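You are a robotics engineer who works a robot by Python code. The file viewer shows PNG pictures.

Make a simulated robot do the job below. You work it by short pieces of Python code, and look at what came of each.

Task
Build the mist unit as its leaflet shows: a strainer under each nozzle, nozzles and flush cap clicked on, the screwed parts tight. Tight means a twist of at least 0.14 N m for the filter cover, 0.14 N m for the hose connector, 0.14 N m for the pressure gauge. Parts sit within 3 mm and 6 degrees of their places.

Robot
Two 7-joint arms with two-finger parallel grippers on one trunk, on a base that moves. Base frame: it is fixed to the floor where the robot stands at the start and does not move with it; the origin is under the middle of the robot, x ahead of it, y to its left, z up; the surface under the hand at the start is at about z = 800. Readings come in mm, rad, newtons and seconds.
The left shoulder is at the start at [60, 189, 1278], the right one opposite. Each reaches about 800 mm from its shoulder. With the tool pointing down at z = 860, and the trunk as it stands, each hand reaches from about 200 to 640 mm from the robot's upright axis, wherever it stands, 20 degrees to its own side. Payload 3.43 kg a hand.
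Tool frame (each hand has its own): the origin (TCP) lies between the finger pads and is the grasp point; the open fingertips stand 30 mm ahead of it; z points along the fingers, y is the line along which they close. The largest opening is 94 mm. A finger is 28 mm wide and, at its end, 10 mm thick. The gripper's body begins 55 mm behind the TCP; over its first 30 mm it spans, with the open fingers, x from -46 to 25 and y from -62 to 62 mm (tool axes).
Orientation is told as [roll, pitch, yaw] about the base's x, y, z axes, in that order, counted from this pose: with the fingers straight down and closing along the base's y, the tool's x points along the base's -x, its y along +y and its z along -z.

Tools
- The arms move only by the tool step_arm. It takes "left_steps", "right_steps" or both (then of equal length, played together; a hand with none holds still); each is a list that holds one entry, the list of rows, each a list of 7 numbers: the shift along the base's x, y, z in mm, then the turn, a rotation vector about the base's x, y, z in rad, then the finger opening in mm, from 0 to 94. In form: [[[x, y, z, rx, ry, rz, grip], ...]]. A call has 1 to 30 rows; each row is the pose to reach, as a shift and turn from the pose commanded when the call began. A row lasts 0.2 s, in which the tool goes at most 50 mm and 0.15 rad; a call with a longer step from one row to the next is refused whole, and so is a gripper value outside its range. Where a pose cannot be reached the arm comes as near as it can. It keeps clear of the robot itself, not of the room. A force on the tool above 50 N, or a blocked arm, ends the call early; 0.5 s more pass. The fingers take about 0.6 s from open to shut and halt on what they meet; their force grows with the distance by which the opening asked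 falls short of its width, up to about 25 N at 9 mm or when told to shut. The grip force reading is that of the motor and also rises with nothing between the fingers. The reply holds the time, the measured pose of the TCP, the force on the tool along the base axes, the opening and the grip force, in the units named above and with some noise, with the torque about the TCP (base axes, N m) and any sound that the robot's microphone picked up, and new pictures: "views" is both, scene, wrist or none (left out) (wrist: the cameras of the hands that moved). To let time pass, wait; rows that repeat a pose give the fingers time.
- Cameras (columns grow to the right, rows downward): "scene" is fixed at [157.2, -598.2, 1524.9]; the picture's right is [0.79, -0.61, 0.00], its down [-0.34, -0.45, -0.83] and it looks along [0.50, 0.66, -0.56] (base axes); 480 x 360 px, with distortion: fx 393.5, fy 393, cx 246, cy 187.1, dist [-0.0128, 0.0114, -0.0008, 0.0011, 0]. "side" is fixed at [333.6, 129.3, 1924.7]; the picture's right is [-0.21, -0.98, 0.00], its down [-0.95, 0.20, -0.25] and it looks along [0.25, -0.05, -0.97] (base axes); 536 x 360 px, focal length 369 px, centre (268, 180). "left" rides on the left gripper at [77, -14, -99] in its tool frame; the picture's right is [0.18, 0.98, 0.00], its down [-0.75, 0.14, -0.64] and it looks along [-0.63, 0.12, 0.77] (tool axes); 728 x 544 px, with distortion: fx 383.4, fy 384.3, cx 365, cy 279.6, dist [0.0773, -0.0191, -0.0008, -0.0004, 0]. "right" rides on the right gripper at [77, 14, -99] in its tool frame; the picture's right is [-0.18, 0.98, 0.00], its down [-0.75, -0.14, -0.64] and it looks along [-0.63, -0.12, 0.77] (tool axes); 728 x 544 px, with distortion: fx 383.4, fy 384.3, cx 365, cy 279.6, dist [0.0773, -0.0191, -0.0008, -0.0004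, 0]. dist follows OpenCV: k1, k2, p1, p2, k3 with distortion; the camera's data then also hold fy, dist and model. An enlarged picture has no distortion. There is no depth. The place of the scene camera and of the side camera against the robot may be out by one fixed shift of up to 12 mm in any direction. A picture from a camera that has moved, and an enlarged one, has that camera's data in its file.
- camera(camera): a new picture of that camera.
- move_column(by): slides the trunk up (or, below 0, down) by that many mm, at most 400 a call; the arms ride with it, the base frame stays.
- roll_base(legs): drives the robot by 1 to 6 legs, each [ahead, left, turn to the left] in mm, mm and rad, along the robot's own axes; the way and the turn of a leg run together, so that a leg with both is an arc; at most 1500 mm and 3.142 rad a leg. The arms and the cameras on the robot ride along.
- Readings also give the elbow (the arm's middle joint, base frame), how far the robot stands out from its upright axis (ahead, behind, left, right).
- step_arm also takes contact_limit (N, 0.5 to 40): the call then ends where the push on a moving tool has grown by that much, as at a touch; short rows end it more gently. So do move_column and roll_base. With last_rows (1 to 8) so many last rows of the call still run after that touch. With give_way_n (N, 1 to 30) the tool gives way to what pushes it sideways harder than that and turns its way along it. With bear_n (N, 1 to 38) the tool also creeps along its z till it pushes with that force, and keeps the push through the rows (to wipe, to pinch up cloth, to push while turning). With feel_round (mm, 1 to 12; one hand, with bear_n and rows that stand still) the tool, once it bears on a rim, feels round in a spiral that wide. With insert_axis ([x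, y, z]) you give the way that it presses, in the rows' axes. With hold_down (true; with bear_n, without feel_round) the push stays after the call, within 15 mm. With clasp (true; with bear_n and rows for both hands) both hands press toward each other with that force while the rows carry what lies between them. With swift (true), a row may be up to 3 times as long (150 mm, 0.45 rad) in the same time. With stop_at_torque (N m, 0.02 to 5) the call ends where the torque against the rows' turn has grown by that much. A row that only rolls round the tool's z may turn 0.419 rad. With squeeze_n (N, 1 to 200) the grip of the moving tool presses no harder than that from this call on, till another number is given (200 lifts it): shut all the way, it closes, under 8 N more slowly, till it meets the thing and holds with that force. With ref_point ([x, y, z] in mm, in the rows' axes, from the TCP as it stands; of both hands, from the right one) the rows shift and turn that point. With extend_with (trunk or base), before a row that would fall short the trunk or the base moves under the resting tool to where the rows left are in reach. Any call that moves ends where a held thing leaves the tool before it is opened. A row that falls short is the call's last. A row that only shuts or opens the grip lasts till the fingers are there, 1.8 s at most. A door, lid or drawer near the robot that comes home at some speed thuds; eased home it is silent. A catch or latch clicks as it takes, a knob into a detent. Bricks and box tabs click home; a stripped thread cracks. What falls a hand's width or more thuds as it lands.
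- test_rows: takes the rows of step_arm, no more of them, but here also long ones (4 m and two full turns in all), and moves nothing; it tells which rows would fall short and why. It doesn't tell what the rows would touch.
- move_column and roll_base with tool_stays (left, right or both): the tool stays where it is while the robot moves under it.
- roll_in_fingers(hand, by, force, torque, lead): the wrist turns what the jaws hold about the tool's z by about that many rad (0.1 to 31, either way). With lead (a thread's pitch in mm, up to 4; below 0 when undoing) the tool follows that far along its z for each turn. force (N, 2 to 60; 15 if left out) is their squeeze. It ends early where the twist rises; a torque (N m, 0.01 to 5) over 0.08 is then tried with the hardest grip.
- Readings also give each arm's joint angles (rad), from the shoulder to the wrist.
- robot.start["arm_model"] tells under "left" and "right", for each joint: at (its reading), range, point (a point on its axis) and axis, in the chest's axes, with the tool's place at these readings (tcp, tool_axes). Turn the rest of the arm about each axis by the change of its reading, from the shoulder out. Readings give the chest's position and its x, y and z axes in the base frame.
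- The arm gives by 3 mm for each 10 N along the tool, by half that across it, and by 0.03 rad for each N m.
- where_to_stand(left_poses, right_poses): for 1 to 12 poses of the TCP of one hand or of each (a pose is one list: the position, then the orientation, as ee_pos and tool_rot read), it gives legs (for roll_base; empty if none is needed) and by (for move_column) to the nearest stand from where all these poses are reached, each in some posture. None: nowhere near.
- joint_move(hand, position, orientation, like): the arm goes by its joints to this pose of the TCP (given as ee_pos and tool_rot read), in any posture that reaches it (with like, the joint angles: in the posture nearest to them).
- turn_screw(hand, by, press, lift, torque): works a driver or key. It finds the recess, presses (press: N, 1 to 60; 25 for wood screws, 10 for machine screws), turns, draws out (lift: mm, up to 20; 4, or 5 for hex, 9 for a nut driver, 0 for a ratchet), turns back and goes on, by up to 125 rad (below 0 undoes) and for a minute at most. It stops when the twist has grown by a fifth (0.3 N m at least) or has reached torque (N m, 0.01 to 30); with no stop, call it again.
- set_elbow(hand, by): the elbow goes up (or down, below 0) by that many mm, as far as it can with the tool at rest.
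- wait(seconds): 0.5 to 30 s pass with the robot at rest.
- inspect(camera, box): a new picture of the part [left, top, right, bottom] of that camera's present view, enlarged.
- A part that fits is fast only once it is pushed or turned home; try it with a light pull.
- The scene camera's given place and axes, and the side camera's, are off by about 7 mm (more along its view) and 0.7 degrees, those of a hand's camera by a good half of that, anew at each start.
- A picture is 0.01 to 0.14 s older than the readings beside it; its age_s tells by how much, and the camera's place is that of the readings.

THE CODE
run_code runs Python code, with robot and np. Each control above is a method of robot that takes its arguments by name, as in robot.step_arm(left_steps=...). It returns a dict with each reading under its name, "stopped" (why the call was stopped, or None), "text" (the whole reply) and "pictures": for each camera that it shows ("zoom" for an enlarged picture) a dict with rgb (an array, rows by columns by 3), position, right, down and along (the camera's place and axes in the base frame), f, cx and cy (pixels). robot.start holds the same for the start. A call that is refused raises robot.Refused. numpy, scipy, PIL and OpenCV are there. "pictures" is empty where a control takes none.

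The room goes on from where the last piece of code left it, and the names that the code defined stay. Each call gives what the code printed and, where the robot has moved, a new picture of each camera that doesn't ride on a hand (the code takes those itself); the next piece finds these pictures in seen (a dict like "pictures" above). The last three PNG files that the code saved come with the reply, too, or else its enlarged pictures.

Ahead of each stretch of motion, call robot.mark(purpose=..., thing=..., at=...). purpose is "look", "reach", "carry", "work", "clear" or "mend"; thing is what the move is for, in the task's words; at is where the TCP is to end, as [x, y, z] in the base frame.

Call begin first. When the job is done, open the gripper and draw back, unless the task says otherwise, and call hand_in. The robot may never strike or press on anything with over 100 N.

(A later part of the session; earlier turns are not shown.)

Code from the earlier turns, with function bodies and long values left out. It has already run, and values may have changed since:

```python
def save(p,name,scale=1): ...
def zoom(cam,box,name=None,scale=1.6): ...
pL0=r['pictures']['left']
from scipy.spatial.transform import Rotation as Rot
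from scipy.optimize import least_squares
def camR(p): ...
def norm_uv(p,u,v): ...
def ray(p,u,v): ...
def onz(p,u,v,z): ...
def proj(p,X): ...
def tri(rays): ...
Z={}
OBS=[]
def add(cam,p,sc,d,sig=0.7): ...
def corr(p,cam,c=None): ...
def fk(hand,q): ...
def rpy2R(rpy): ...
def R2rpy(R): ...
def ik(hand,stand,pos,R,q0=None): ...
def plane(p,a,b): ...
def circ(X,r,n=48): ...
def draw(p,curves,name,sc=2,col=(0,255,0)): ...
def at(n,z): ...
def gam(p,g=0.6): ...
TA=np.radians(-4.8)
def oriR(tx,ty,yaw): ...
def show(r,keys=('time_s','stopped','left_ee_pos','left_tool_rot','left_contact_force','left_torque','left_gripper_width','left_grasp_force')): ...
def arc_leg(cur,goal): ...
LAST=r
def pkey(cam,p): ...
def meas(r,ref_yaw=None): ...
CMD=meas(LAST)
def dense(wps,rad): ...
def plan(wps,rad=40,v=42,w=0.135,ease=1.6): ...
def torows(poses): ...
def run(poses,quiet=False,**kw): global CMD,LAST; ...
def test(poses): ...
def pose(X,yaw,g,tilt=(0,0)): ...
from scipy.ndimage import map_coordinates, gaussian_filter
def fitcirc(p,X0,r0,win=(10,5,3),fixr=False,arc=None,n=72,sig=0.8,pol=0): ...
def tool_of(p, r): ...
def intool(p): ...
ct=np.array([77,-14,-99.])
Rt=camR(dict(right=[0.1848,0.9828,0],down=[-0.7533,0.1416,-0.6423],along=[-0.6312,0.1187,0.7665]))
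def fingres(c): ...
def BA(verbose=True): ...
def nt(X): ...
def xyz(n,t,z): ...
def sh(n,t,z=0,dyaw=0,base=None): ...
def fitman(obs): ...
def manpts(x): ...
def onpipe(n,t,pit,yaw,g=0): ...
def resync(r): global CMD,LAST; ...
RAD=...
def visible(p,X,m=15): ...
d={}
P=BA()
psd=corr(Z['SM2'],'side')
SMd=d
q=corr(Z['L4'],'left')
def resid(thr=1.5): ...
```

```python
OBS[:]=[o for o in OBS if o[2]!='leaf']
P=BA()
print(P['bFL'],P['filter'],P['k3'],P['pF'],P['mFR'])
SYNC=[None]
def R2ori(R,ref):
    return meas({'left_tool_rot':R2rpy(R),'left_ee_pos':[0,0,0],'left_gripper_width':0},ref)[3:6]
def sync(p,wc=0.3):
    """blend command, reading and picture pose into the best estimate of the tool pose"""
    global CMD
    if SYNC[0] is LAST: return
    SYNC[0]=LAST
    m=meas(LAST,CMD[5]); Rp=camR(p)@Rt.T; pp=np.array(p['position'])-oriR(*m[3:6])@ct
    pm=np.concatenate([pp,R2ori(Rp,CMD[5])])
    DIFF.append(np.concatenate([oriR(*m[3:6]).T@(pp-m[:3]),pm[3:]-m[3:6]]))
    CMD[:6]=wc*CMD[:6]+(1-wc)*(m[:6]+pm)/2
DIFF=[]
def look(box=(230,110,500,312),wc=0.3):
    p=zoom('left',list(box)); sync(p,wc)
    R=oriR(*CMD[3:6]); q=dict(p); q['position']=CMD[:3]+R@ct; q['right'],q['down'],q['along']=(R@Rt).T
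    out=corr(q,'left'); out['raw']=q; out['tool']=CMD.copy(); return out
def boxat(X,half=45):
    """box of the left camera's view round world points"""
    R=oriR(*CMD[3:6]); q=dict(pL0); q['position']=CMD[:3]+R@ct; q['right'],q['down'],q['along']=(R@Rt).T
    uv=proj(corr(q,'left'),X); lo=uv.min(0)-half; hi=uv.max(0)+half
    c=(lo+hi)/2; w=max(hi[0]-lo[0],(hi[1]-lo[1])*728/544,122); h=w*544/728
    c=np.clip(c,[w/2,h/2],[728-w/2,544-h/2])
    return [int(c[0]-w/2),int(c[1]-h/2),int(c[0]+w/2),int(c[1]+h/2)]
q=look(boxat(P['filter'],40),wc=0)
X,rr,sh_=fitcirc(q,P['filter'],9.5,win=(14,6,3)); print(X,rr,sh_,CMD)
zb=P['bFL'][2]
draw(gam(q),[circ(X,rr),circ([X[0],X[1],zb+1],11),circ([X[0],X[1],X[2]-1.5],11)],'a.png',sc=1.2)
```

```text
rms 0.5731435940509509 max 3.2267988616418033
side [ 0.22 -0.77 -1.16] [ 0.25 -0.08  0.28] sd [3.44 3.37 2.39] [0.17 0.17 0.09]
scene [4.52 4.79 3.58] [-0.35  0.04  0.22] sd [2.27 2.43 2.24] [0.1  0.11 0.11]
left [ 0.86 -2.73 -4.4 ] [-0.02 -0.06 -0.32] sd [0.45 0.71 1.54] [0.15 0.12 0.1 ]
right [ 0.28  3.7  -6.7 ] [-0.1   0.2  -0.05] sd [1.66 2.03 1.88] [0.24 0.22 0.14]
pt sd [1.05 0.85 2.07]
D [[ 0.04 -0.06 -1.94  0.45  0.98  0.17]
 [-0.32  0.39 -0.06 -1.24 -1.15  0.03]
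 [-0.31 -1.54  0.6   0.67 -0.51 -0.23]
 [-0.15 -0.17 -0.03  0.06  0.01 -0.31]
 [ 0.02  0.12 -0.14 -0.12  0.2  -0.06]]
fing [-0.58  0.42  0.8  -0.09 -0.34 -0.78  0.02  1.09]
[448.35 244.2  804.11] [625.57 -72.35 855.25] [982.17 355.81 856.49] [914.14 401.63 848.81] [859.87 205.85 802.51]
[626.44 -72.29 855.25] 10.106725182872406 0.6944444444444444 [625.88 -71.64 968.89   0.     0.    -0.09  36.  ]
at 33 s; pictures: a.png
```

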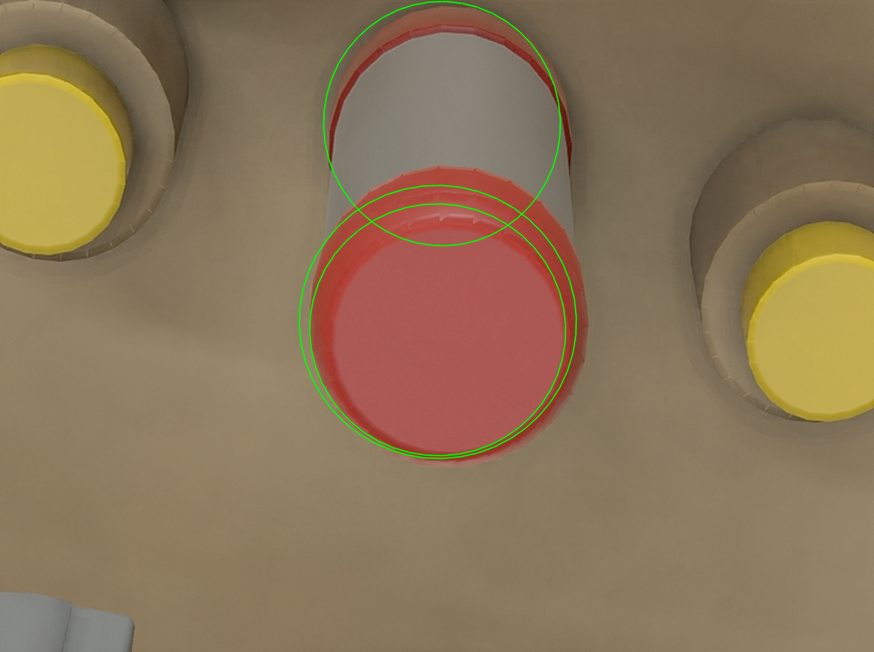

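```python
W={k:onz(corr(Z['SM2'],'side'),*SMd[k],P[o][2]) for k,o in zip(['K1','K2','K3','K4','K5','I','F','G','U'],['k1','k2','k3','k4','k5','pI','pF','pG','pU'])}
Y0=TA
g=pose([627.1,-71.5,865],Y0,36)
robot.mark(purpose='reach',thing='filter element',at=g[:3].round().tolist())
gc=g.copy(); gc[6]=15
r=run(np.vstack([plan([g],v=35),gc]))
q=look((250,120,490,300)); save(gam(q),'a.png',1.2)
if 18<r['left_gripper_width']<24:
    so=pose([W['F'][0],W['F'][1],932],Y0,15)
    robot.mark(purpose='carry',thing='filter element',at=[*W['F'][:2].round(),893])
    a_=gc.copy(); a_[2]=1005; b_=so.copy(); b_[2]=1005
    ps=plan([a_,b_,so],rad=[70,45]); print([nt(p[:3]).round().tolist() for p in ps])
    r=run(ps)
    q=look(boxat(W['F'],70)); 
    draw(gam(q),[circ(W['F'],16),circ(CMD[:3]-[0,0,61],11)],'b.png',sc=1.3)
```

```text
t=34.6 n=6 stop=None pos=[626.5 -70.8 863.7] ori=[0.003, 0.003, -0.079] err=[-0.6  0.7 -1.3] F=[0.9, 0.7, 5.6] T=[0.03, -0.04, 0.04] w=20.7 g=15.0 ["left joints allow a turn about the tool's z of: [3.491, -2.269]"]
[[631.0, -18.0, 877.0], [631.0, -18.0, 915.0], [632.0, -17.0, 956.0], [642.0, -1.0, 991.0], [663.0, 31.0, 1005.0], [685.0, 66.0, 1005.0], [707.0, 100.0, 1005.0], [729.0, 134.0, 1005.0], [750.0, 169.0, 1005.0], [772.0, 203.0, 1005.0], [794.0, 237.0, 1004.0], [811.0, 264.0, 982.0], [814.0, 268.0, 945.0], [814.0, 268.0, 932.0]]
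t=38.5 n=14 stop=None pos=[833.5 198.3 930.7] ori=[-0.004, -0.003, -0.085] err=[ 0.39 -0.23 -1.3 ] F=[-0.2, -0.2, -0.4] T=[-0.03, 0.02, -0.01] w=20.7 g=15.2 ["left joints allow a turn about the tool's z of: [2.793, -2.967]"]
at 39 s; pictures: scene, side, a.png, b.png
```

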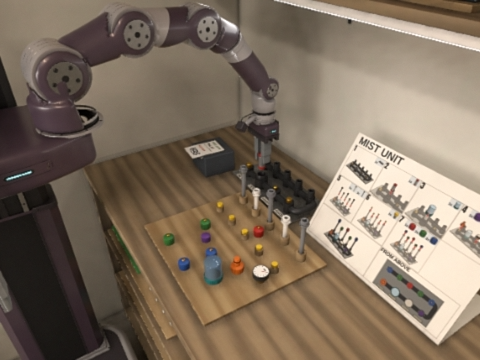

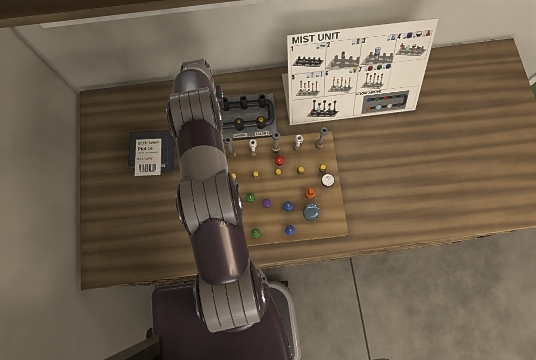

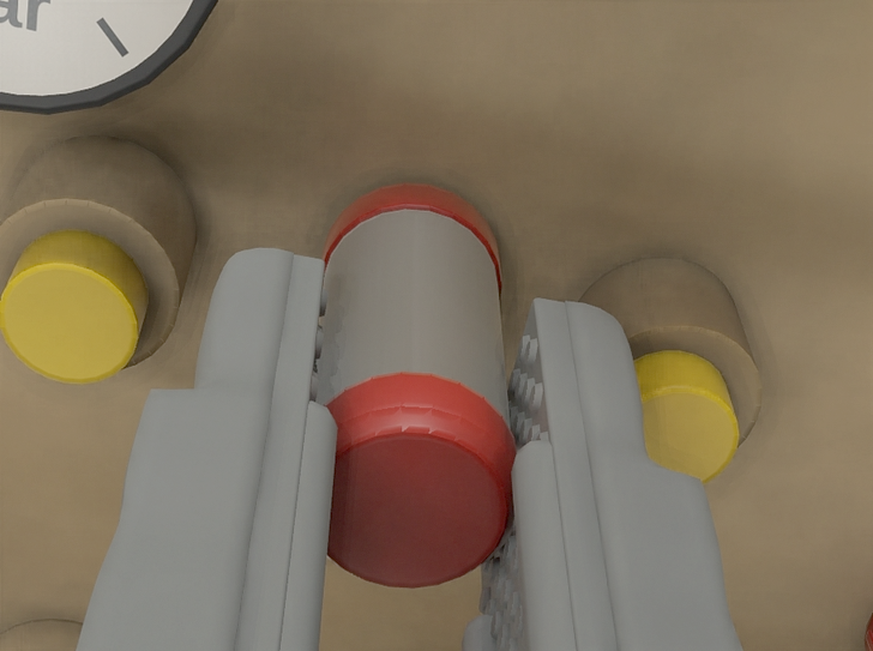

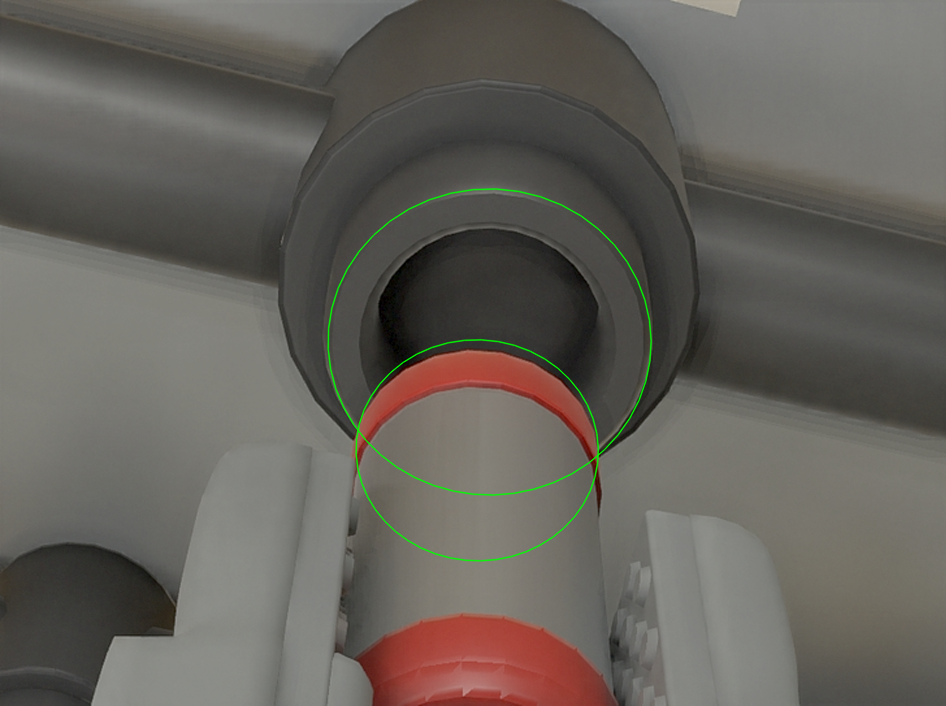

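```python
X,rr,sh_=fitcirc(q,W['F'],16,win=(6,3,2),arc=(np.radians(80),np.radians(270))); print(X,rr,sh_,W['F'],CMD)
PORT_OBS=[('F',q,X.copy(),rr)]
tg=pose([X[0]-0.2,X[1],880],Y0,15)
top=tg.copy(); top[2]=920
ps=plan([top,tg],rad=3,v=5,ease=0.8)
robot.mark(purpose='carry',thing='filter element',at=[*X[:2].round(),893])
r=run(ps,contact_limit=4)
q=look(boxat(W['F'],70)); save(gam(q),'a.png',1.2)
save(gam(zoom('scene',[235,150,295,195])),'b.png',2)
```

```text
[833.85 198.12 848.81] 16.19512567840334 0.8333333333333334 [833.11 198.53 848.81] [833.55 197.56 931.26  -0.    -0.    -0.09  15.  ]
t=41.1 n=12 stop=stopped in row 10 (left hand): the force on the tool changed by as much as was asked; the commanded pose now lies on the row's line, as far along as the tool got pos=[833.7 198.3 895.4] ori=[-0.002, -0.003, -0.085] err=[ 0.05  0.18 15.4 ] F=[0.2, 0.3, 0.4] T=[0.0, -0.06, 0.01] w=20.7 g=15.8 ["left joints allow a turn about the tool's z of: [2.793, -2.967]", "stopped in row 10 (left hand): the force on the tool changed by as much as was asked; the commanded pose now lies on the row's line, as far along as the tool got"]
at 41 s; pictures: scene, side, a.png, b.png
```

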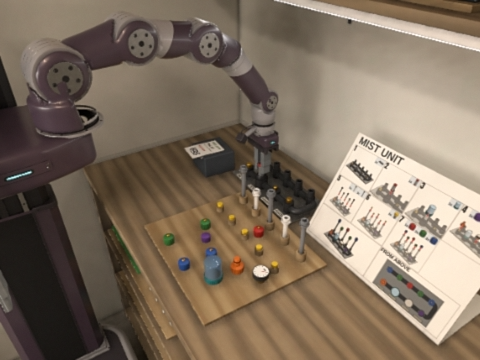

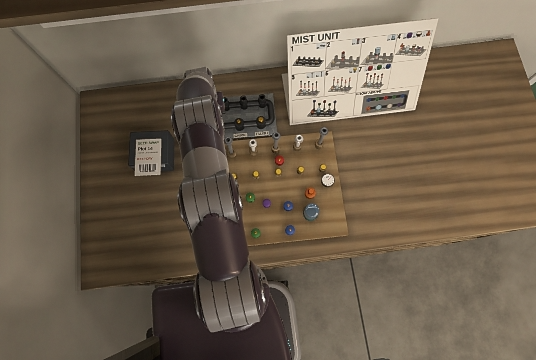

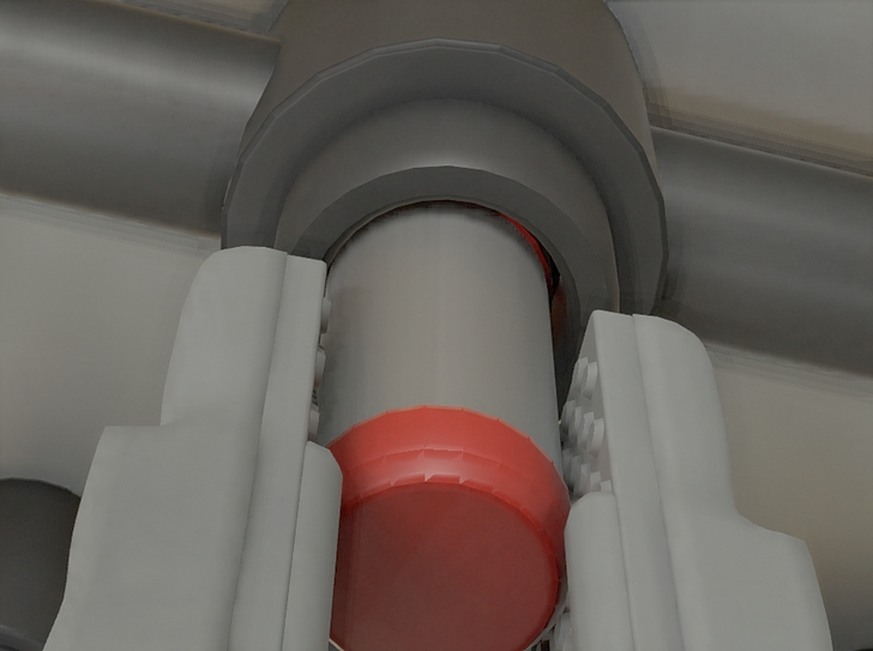

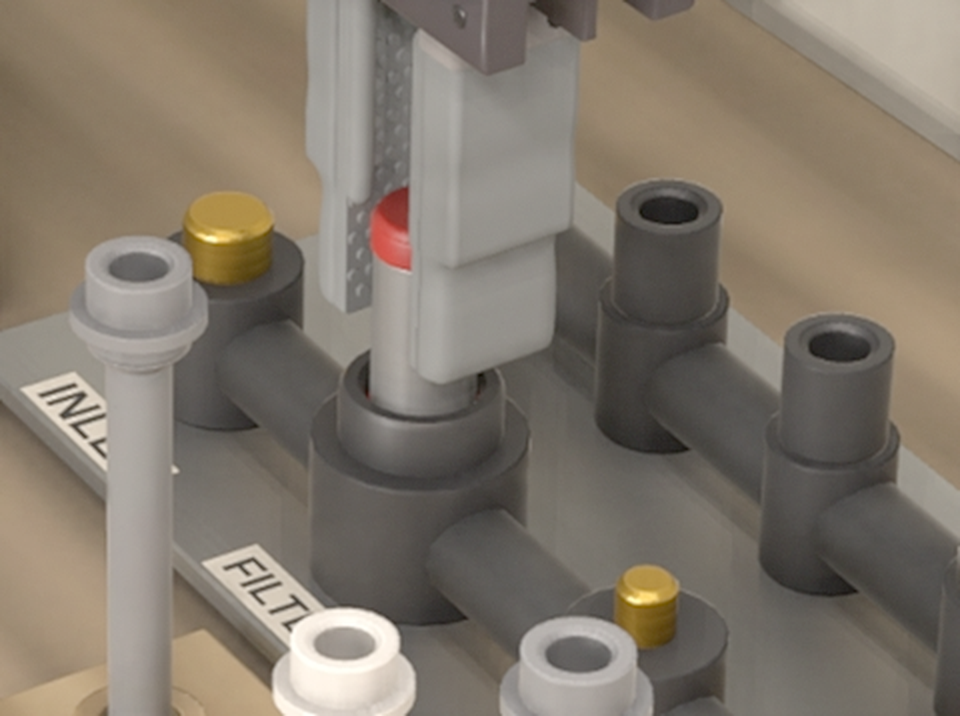

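```python
def P_(X,z,yaw,g,pit=0):
    """TCP pose at X,z; pit leans the tool's top toward the camera side"""
    return pose([X[0],X[1],z],yaw,g,(pit*np.sin(yaw),-pit*np.cos(yaw)))
def up(dz,g=None,base=None):
    p=(CMD if base is None else base).copy(); p[2]+=dz
    if g is not None: p[6]=g
    return p
def upto(z,g=None):
    return up(z-CMD[2],g)
def planfrom(start,wps,**kw):
    global CMD
    keep=CMD.copy(); CMD=start.copy()
    try: return plan(wps,**kw)
    finally: CMD=keep
robot.mark(purpose='clear',thing='filter element',at=upto(960)[:3].round().tolist())
o=up(0,34); so=P_(P['cover'],910,Y0,56)
mid=P_(xyz(640,110,0),980,Y0,50)
a_=upto(984,34)
ps=np.vstack([o,planfrom(o,[a_,mid,P_(P['cover'],945,Y0,56),so],rad=[35,60,30])])
print([nt(p[:3]).round().tolist() for p in ps])
robot.mark(purpose='reach',thing='filter cover',at=[*P['cover'][:2].round(),865])
r=run(ps)
q=look(boxat(P['cover']-[0,0,20],85))
c=P['cover']
draw(gam(q),[circ(c,19),circ([c[0],c[1],804.5],21.5),circ([c[0],c[1],816],21.5)],'a.png',sc=1.3)
pc=corr(zoom('scene',[235,150,295,195]),'scene'); draw(gam(pc),[circ([W['F'][0],W['F'][1],886],10)],'b.png')
```

```text
[[814.0, 267.0, 895.0], [814.0, 267.0, 908.0], [814.0, 267.0, 947.0], [801.0, 255.0, 981.0], [770.0, 228.0, 983.0], [740.0, 200.0, 982.0], [709.0, 172.0, 982.0], [678.0, 145.0, 981.0], [647.0, 118.0, 978.0], [615.0, 92.0, 973.0], [582.0, 68.0, 966.0], [549.0, 44.0, 958.0], [517.0, 21.0, 950.0], [497.0, 6.0, 923.0], [496.0, 6.0, 910.0]]
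t=44.8 n=15 stop=None pos=[493.  -35.2 909.9] ori=[0.0, 0.004, -0.081] err=[-1.93  0.46 -0.1 ] F=[-0.6, -0.6, -0.3] T=[0.0, 0.01, 0.02] w=55.5 g=0.1 ["left joints allow a turn about the tool's z of: [6.283, -4.887]"]
at 45 s; pictures: scene, side, a.png, b.png
```

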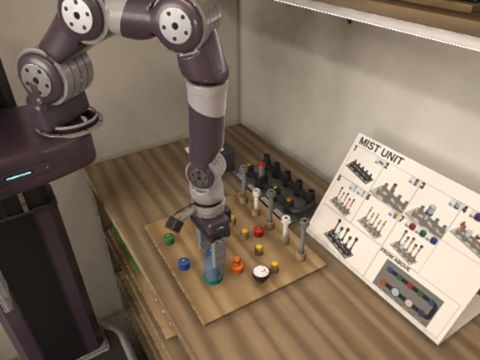

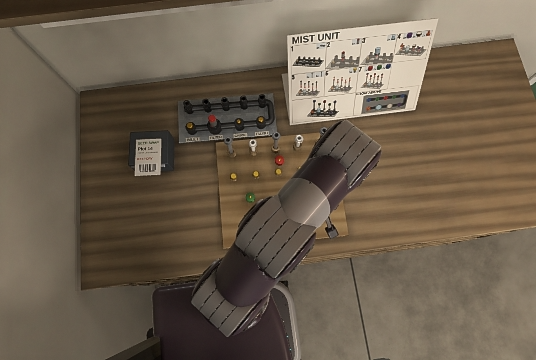

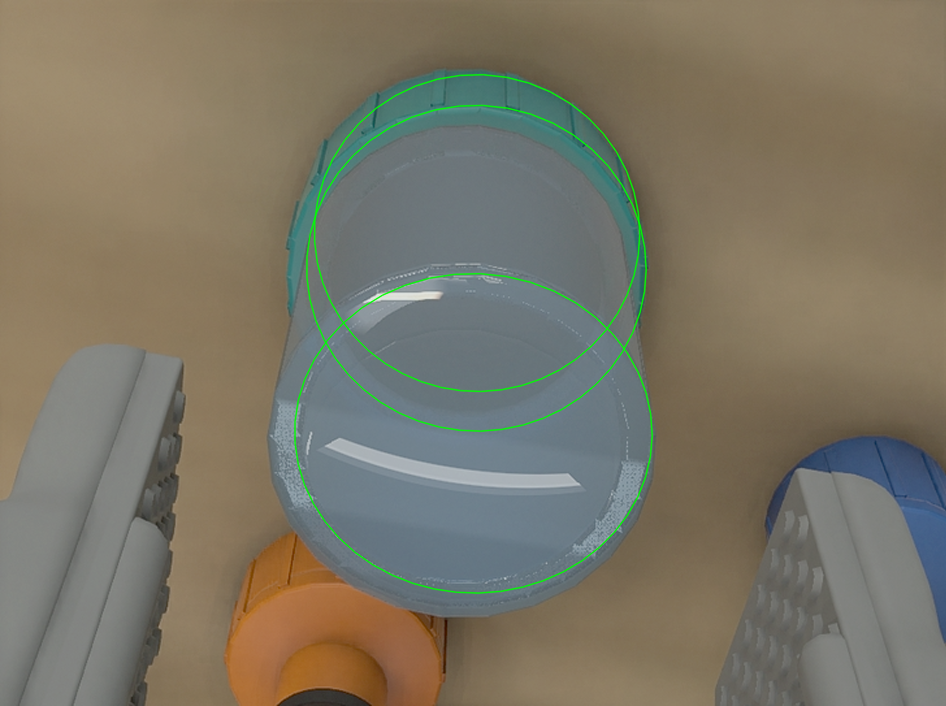

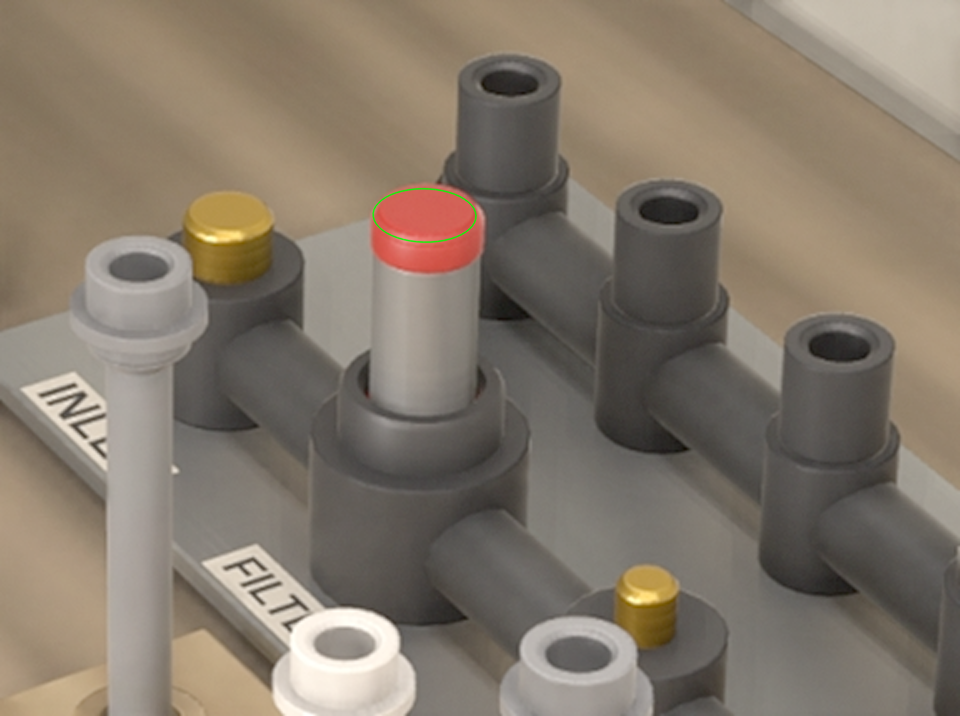

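```python
AA=np.linspace(0,2*np.pi,181)[:-1]; UU=np.stack([np.cos(AA),np.sin(AA),0*AA],1)
def support(p,xy,prof,dirs,lean=(0,0)):
    z0=prof[0][1]
    pts=np.vstack([np.array([xy[0]+lean[0]*(z-z0),xy[1]+lean[1]*(z-z0),z])+r*UU for r,z in prof]); uv=proj(p,pts)
    j=np.argmax(uv@dirs.T,0); return uv[j]
def fitsil(p,x0,proff,win=(14,6,3),ang=None,prior=None,n=90,sig=0.8):
    """x0=[x,y,params...]; proff(params)->[(r,z)]; ang: image direction ranges in degrees (0 right, 90 down)"""
    im=255*(np.array(p['rgb'])/255.)**0.7; im=np.stack([gaussian_filter(im[...,c],sig) for c in range(3)],-1)
    a=np.radians(np.linspace(0,360,n,endpoint=False) if ang is None else np.concatenate([np.arange(a0,a1,4) for a0,a1 in ang]))
    D=np.stack([np.cos(a),np.sin(a)],1); x=np.array(x0,float); xs=x.copy()
    for w in win:
        uv=support(p,x[:2],proff(x[2:]),D); t=np.arange(-w,w+.01,.25); S=uv[:,None]+t[None,:,None]*D[:,None]
        V=np.stack([map_coordinates(im[...,c],[S[...,1],S[...,0]],order=1,mode='nearest') for c in range(3)],-1)
        g=np.linalg.norm(np.gradient(V,axis=1),axis=2); j=np.argmax(g*np.exp(-.5*(t/(1.2*w))**2),1); E=uv+t[j][:,None]*D
        def f(y):
            e=np.sum((support(p,y[:2],proff(y[2:]),D)-E)*D,1)
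            return e if prior is None else np.concatenate([e,(y[2:]-xs[2:])/np.array(prior)])
        so_=least_squares(f,x,loss='cauchy',f_scale=1.0,diff_step=None,x_scale=1.0); x=so_.x
    return x,float(np.mean(abs(so_.fun[:len(a)])<1.5)),E
def drawsil(p,xy,prof,name,sc=1.3,E=None):
    draw(gam(p),[circ([xy[0],xy[1],z],r) for r,z in prof],name,sc)
pf=lambda a:[(a[0],804.3),(a[1],a[2])]
x,sh_,E=fitsil(q,[c[0]-0.3,c[1]-1.3,22,20,860],pf,win=(8,5,3),ang=[(0,181),(200,340)],prior=[0.5,0.5,2]); print(x,sh_,CMD)
drawsil(q,x,pf(x[2:]),'a.png')
```

```text
[495.34 -36.83  22.36  19.77 859.  ] 0.8395061728395061 [493.43 -35.7  910.63   0.     0.    -0.08  56.  ]
at 45 s; pictures: a.png
```

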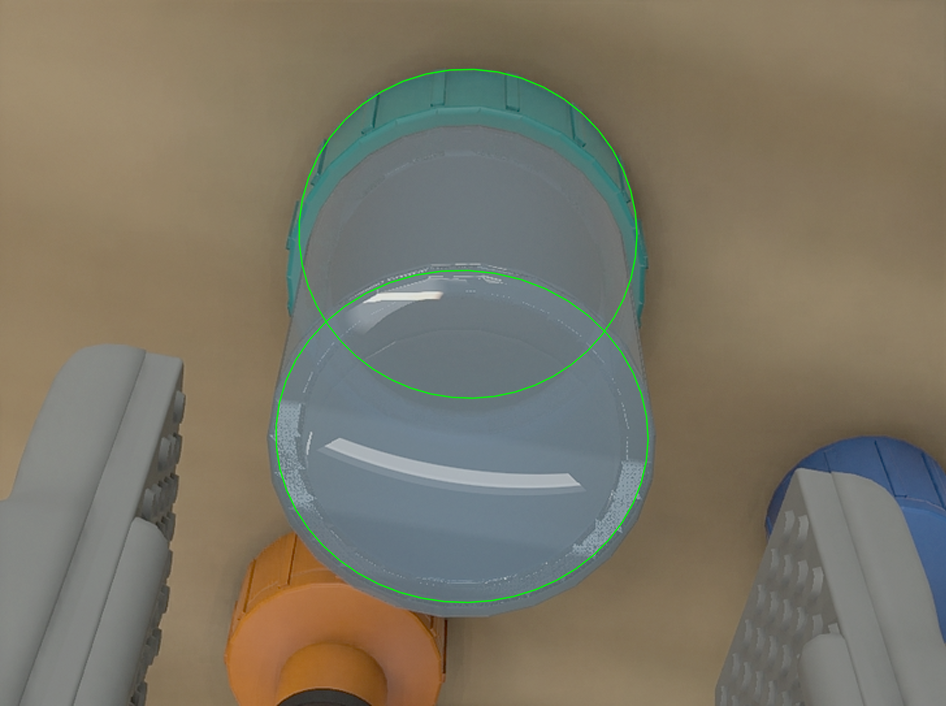

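```python
def grab(g,close,v=25):
    ps=plan([g],v=v); gc=g.copy(); gc[6]=close
    return run(np.vstack([ps,g,gc]))
g=P_([495.6,-36.8],866,Y0,54)
r=grab(g,30)
qg=look((200,100,530,346),wc=0.2); HOLD=CMD.copy()
xg,sh_,E=fitsil(qg,[495.6,-36.8,22.6],lambda a:[(a[0],804.3)],win=(8,4,3),ang=[(205,345)],prior=[0.05]); print(xg,sh_,CMD)
drawsil(qg,xg,[(xg[2],804.3),(20.6,860)],'a.png')
if 37<r['left_gripper_width']<44:
    so=P_(W['F'],960,Y0,30)
    robot.mark(purpose='carry',thing='filter cover',at=[*W['F'][:2].round(),900])
    ps=plan([upto(1006),P_(W['F'],1006,Y0,30),so],rad=[110,40]); print([nt(p[:3]).round().tolist() for p in ps])
    r=run(ps)
    q=look(boxat([W['F'],W['F']+[0,0,50]],70))
    X,rr,sh_=fitcirc(q,W['F'],16,win=(6,3,2),arc=(np.radians(100),np.radians(250))); print(X,rr,sh_,CMD)
    draw(gam(q),[circ(X,rr),circ([X[0],X[1],835],22),circ(CMD[:3]-[0,0,HOLD[2]-804.3],22.6)],'b.png',sc=1.3)
```

```text
t=46.9 n=6 stop=None pos=[495.5 -36.  864.4] ori=[-0.002, 0.0, -0.083] err=[-0.1  0.8 -1.6] F=[-0.6, -0.2, 0.4] T=[0.01, 0.0, 0.02] w=39.4 g=23.1 ['left_mean force: [0.16, 0.09, -0.24]', "left joints allow a turn about the tool's z of: [6.283, -4.887]"]
[496.   -36.62  22.6 ] 1.0 [495.63 -36.61 864.79  -0.    -0.    -0.08  30.  ]
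[[497.0, 5.0, 877.0], [498.0, 6.0, 915.0], [505.0, 12.0, 954.0], [524.0, 27.0, 985.0], [552.0, 50.0, 1002.0], [582.0, 76.0, 1006.0], [613.0, 102.0, 1006.0], [644.0, 127.0, 1006.0], [675.0, 153.0, 1006.0], [706.0, 178.0, 1006.0], [737.0, 204.0, 1006.0], [768.0, 230.0, 1006.0], [798.0, 255.0, 1002.0], [813.0, 267.0, 973.0], [814.0, 268.0, 960.0]]
t=50.5 n=15 stop=None pos=[833.6 199.4 960.2] ori=[0.0, 0.001, -0.083] err=[0.49 0.87 0.2 ] F=[1.1, 0.0, -0.5] T=[0.01, 0.0, -0.03] w=39.4 g=23.6 ["left joints allow a turn about the tool's z of: [2.793, -2.967]"]
[832.48 198.12 848.81] 15.455017300688048 1.0 [833.94 199.2  960.53   0.     0.    -0.08  30.  ]
at 51 s; pictures: scene, side, a.png, b.png
```

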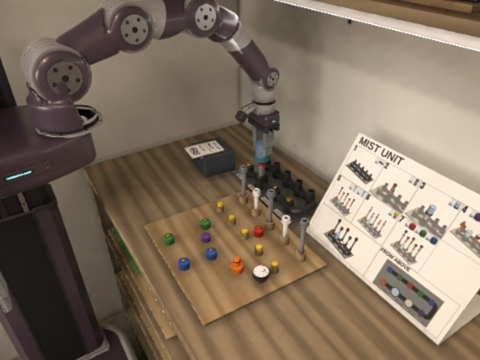

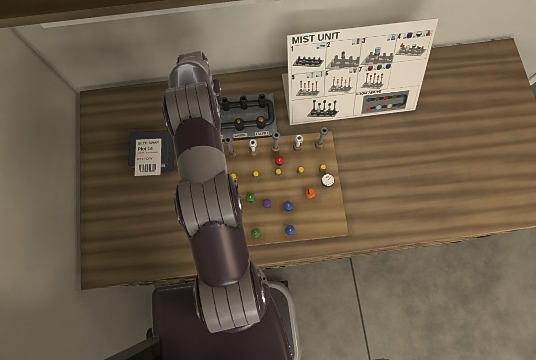

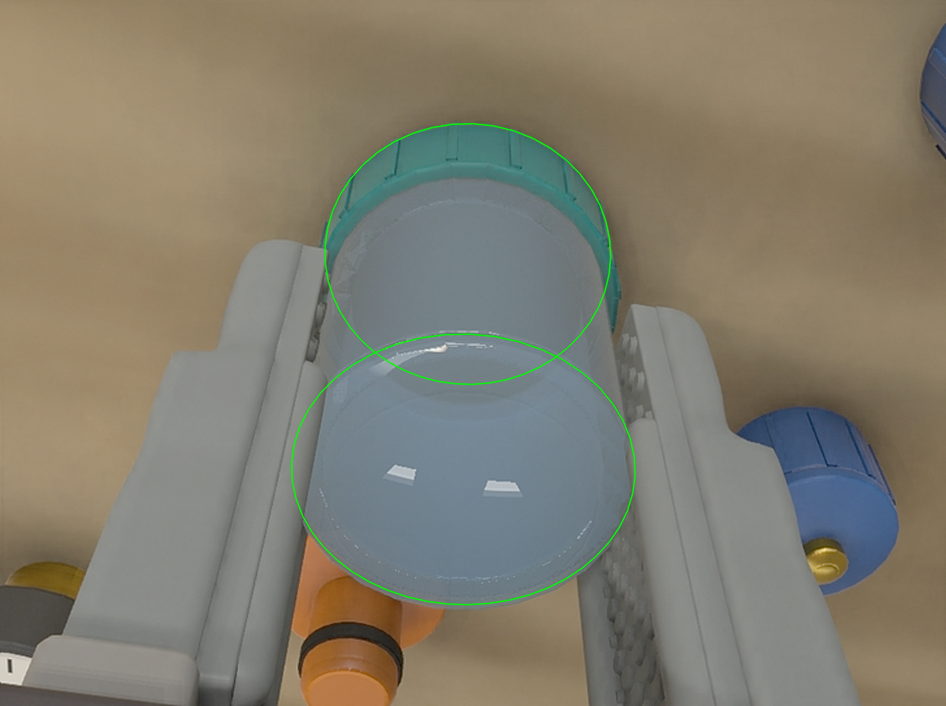

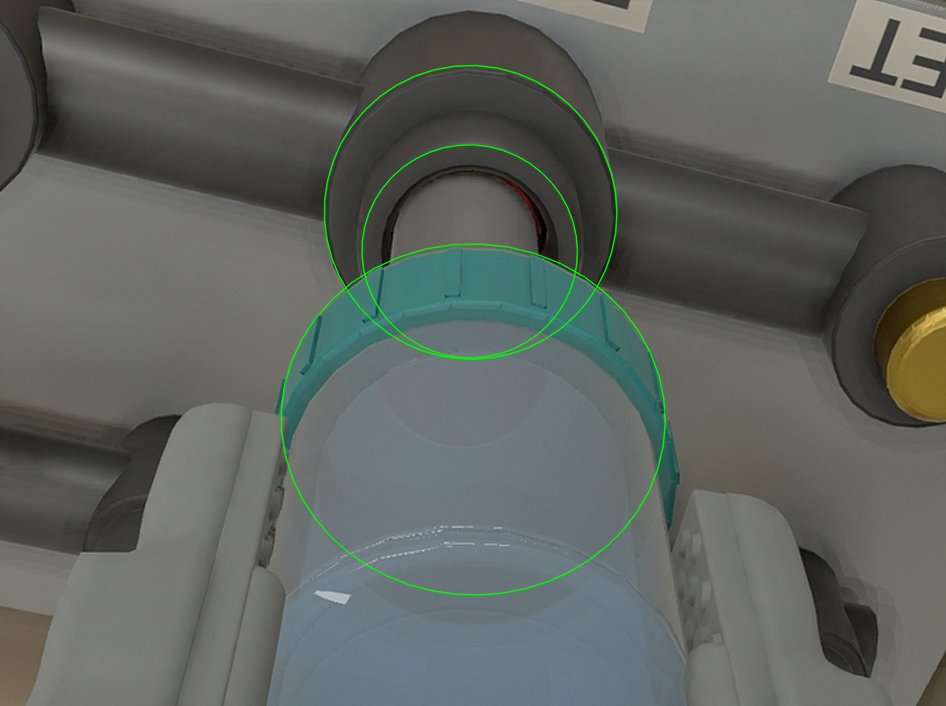

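```python
def lower(xy,z1,z2,lim=4,fast=None,pit=0,v=5,**kw):
    """line up at z1, then straight down to z2 till it touches"""
    a_=P_(xy,z1,CMD[5] if pit is None else Y0,CMD[6],pit or 0); b_=a_.copy(); b_[2]=z2
    return run(plan([a_,b_],rad=3,v=v,ease=0.8),contact_limit=lim,**kw)
r=lower([832.7,198.1],950,890)
q=look(boxat([W['F'],W['F']+[0,0,30]],90)); save(gam(q),'a.png',1.2)
save(gam(zoom('scene',[235,150,295,195])),'b.png',2)
```

```text
t=53.8 n=15 stop=stopped in row 14 (left hand): the force on the tool changed by as much as was asked; the commanded pose now lies on the row's line, as far along as the tool got pos=[833.  198.6 901. ] ori=[-0.002, 0.001, -0.083] err=[ 0.3  0.5 11. ] F=[-0.6, -0.6, 1.4] T=[-0.03, 0.01, 0.0] w=39.4 g=23.0 ["left joints allow a turn about the tool's z of: [2.793, -2.967]", "stopped in row 14 (left hand): the force on the tool changed by as much as was asked; the commanded pose now lies on the row's line, as far along as the tool got"]
at 54 s; pictures: scene, side, a.png, b.png
```

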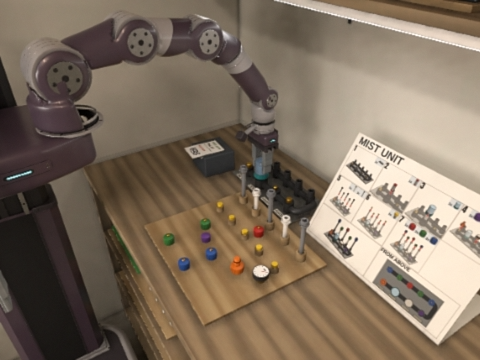

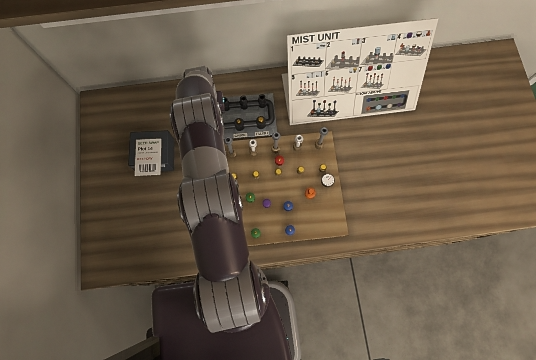

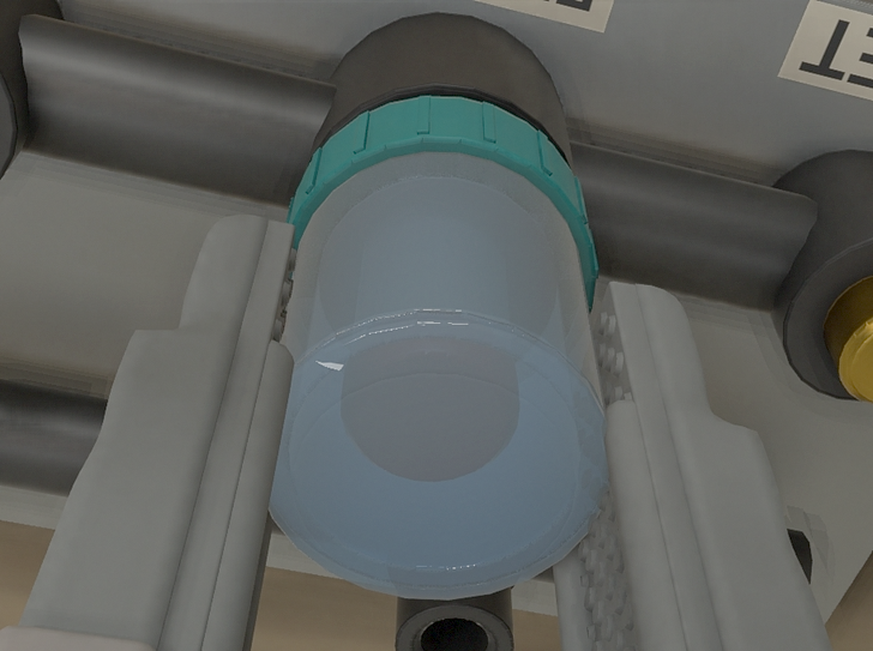

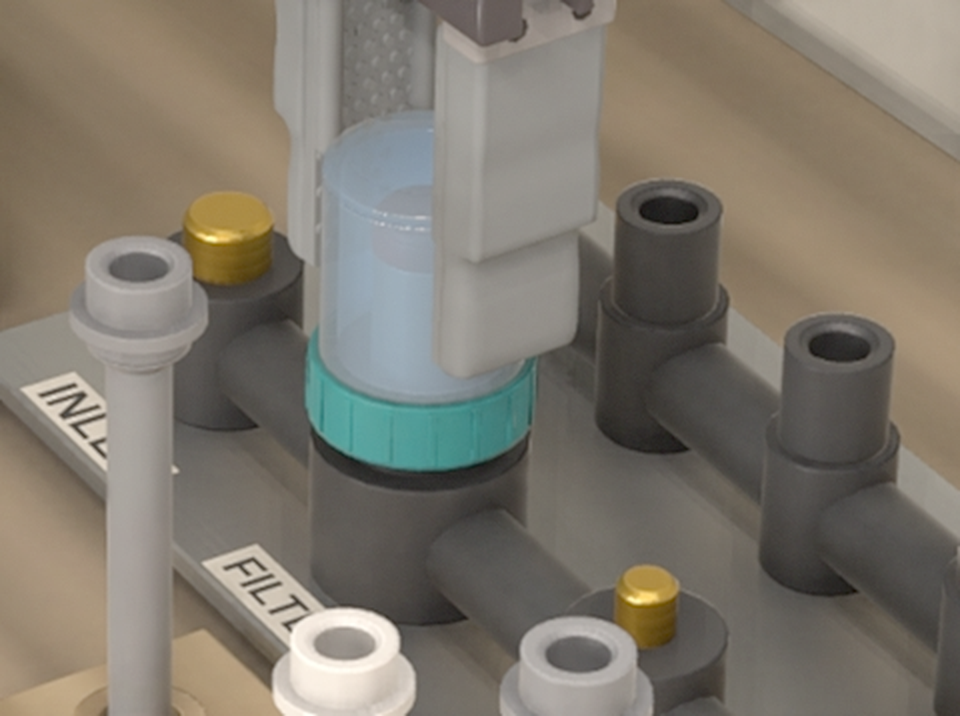

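```python
def brief(r):
    print('\n'.join(l for l in r['text'].split('\n') if not l.startswith(('right_','trunk','robot x','stands','chest','left_elbow'))))
robot.mark(purpose='work',thing='filter cover',at=[833,198,897])
r=robot.roll_in_fingers(hand='left',by=14,force=15,torque=0.2,lead=3); resync(r); CMD[6]=r['left_gripper_width']; brief(r)
save(gam(robot.camera(camera='left')['pictures']['left']),'a.png',1.2)
save(gam(zoom('scene',[235,150,295,195])),'b.png',2)
```

```text
time_s: 101.2
left_ee_pos: [831.0, 198.7, 896.5]
left_tool_rot: [0.001, -0.013, -1.525]
left_contact_force: [0.0, 0.3, -0.5]
left_mean force: [0.05, -0.14, -0.09]
left_torque: [0.03, -0.05, 0.0]
left_gripper_width: 60.3
left_grasp_force: 0.0
left_joint angles: [1.663, 1.293, 0.298, 0.855, 0.019, 0.689, -1.545]
fingers rolled: 13.998
strokes: 6
at 101 s; pictures: scene, side, a.png, b.png
```

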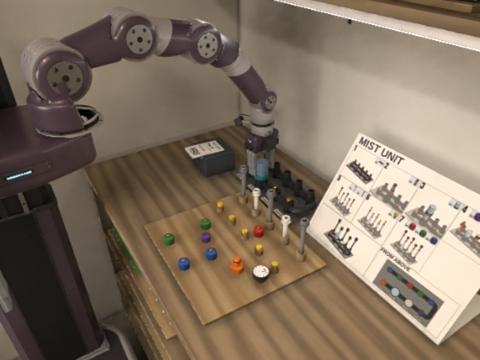

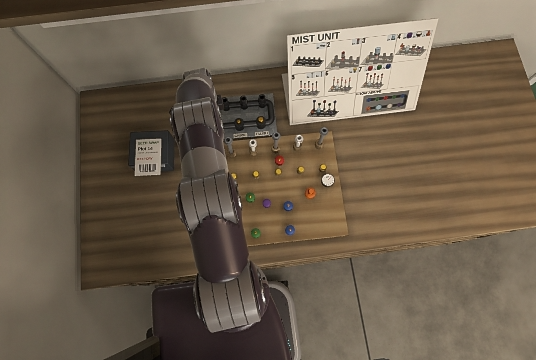

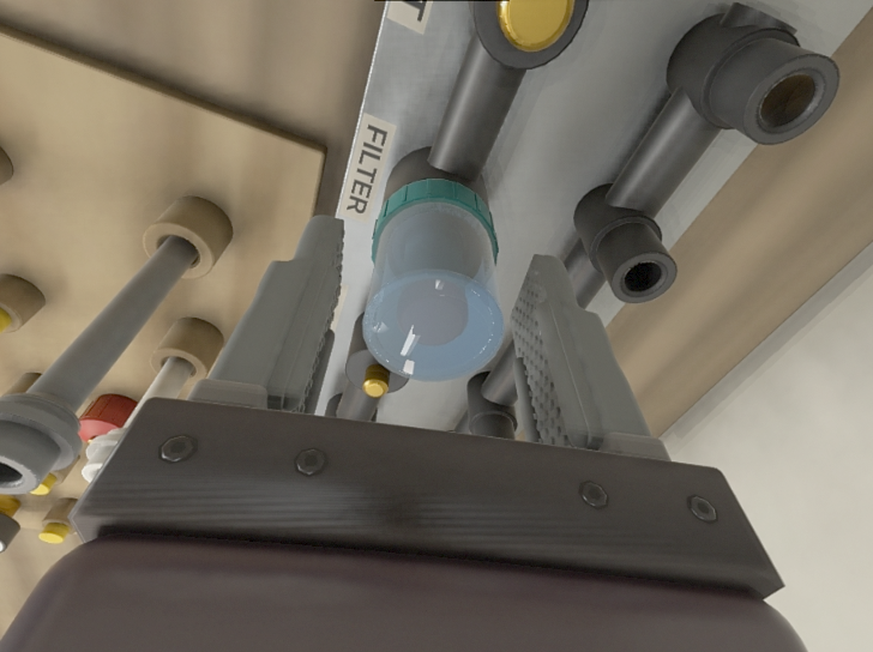

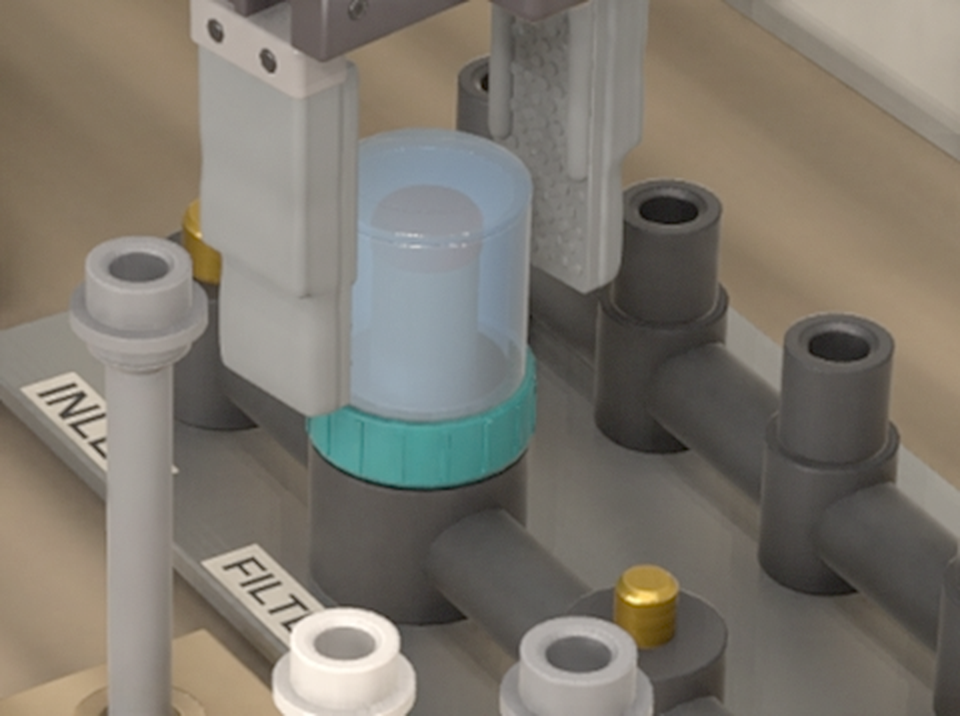

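```python
robot.mark(purpose='work',thing='filter cover',at=[833,198,896])
r=robot.roll_in_fingers(hand='left',by=4.5,force=15,torque=0.2,lead=2); resync(r); CMD[6]=r['left_gripper_width']; brief(r)
save(gam(zoom('scene',[235,150,295,195])),'b.png',2)
```

```text
time_s: 125.7
left_ee_pos: [832.1, 199.8, 895.5]
left_tool_rot: [-0.018, -0.006, 0.261]
left_contact_force: [0.5, -1.0, 0.5]
left_mean force: [-0.05, -0.25, 0.36]
left_torque: [0.02, 0.02, 0.0]
left_gripper_width: 60.5
left_grasp_force: 0.0
left_joint angles: [1.665, 1.292, 0.307, 0.848, 0.026, 0.682, 0.232]
fingers rolled: 4.503
strokes: 3
at 126 s; pictures: scene, side, b.png
```

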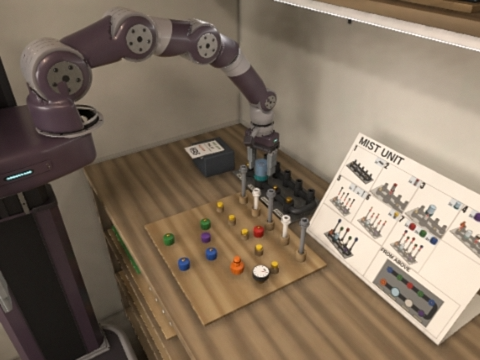

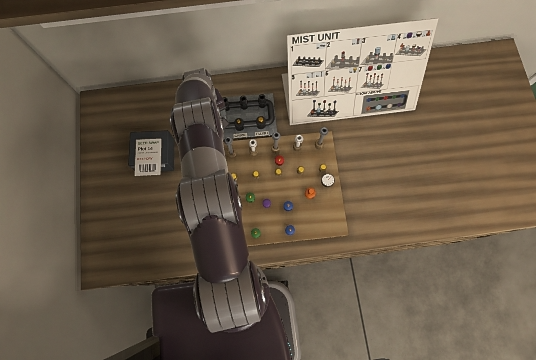

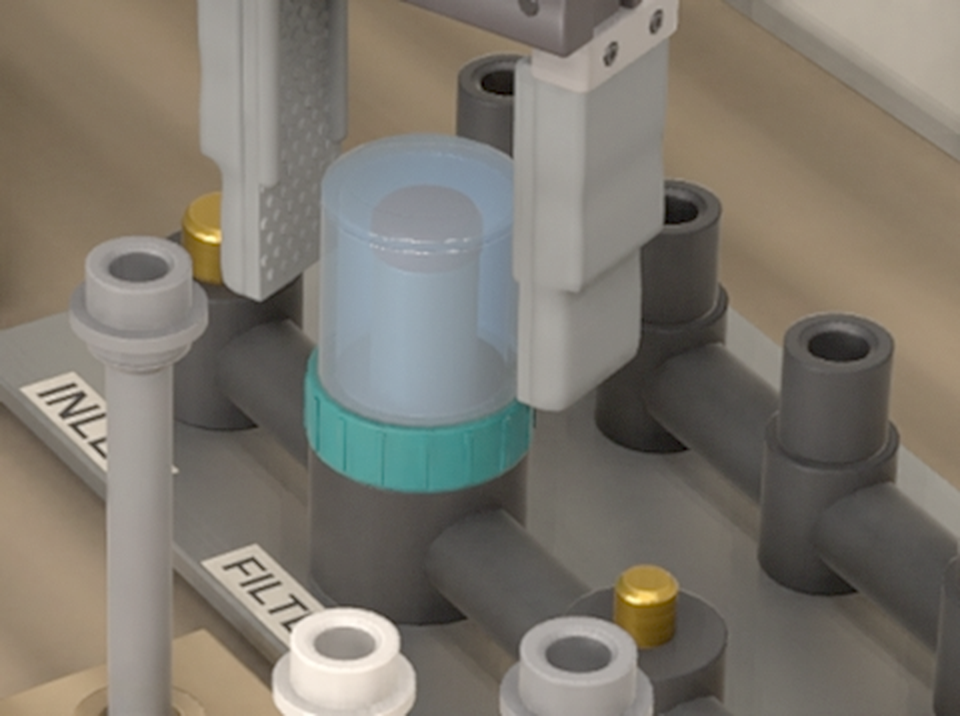

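```python
robot.mark(purpose='work',thing='filter cover',at=[833,198,895])
r=robot.roll_in_fingers(hand='left',by=4,force=15,torque=0.2,lead=2); resync(r); CMD[6]=r['left_gripper_width']; brief(r)
save(gam(zoom('scene',[235,150,295,195])),'b.png',2)
```

```text
time_s: 136.2
left_ee_pos: [833.5, 200.1, 894.9]
left_tool_rot: [-0.005, 0.002, 0.057]
left_contact_force: [0.7, -0.5, -0.2]
left_mean force: [-0.37, 0.07, 0.22]
left_torque: [0.0, 0.02, -0.02]
left_gripper_width: 60.4
left_grasp_force: 0.1
left_joint angles: [1.66, 1.307, 0.297, 0.833, 0.005, 0.705, 0.047]
fingers rolled: 0.035
strokes: 2
stopped: the twist at the wrist rose to the torque asked for
at 136 s; pictures: scene, side, b.png
```

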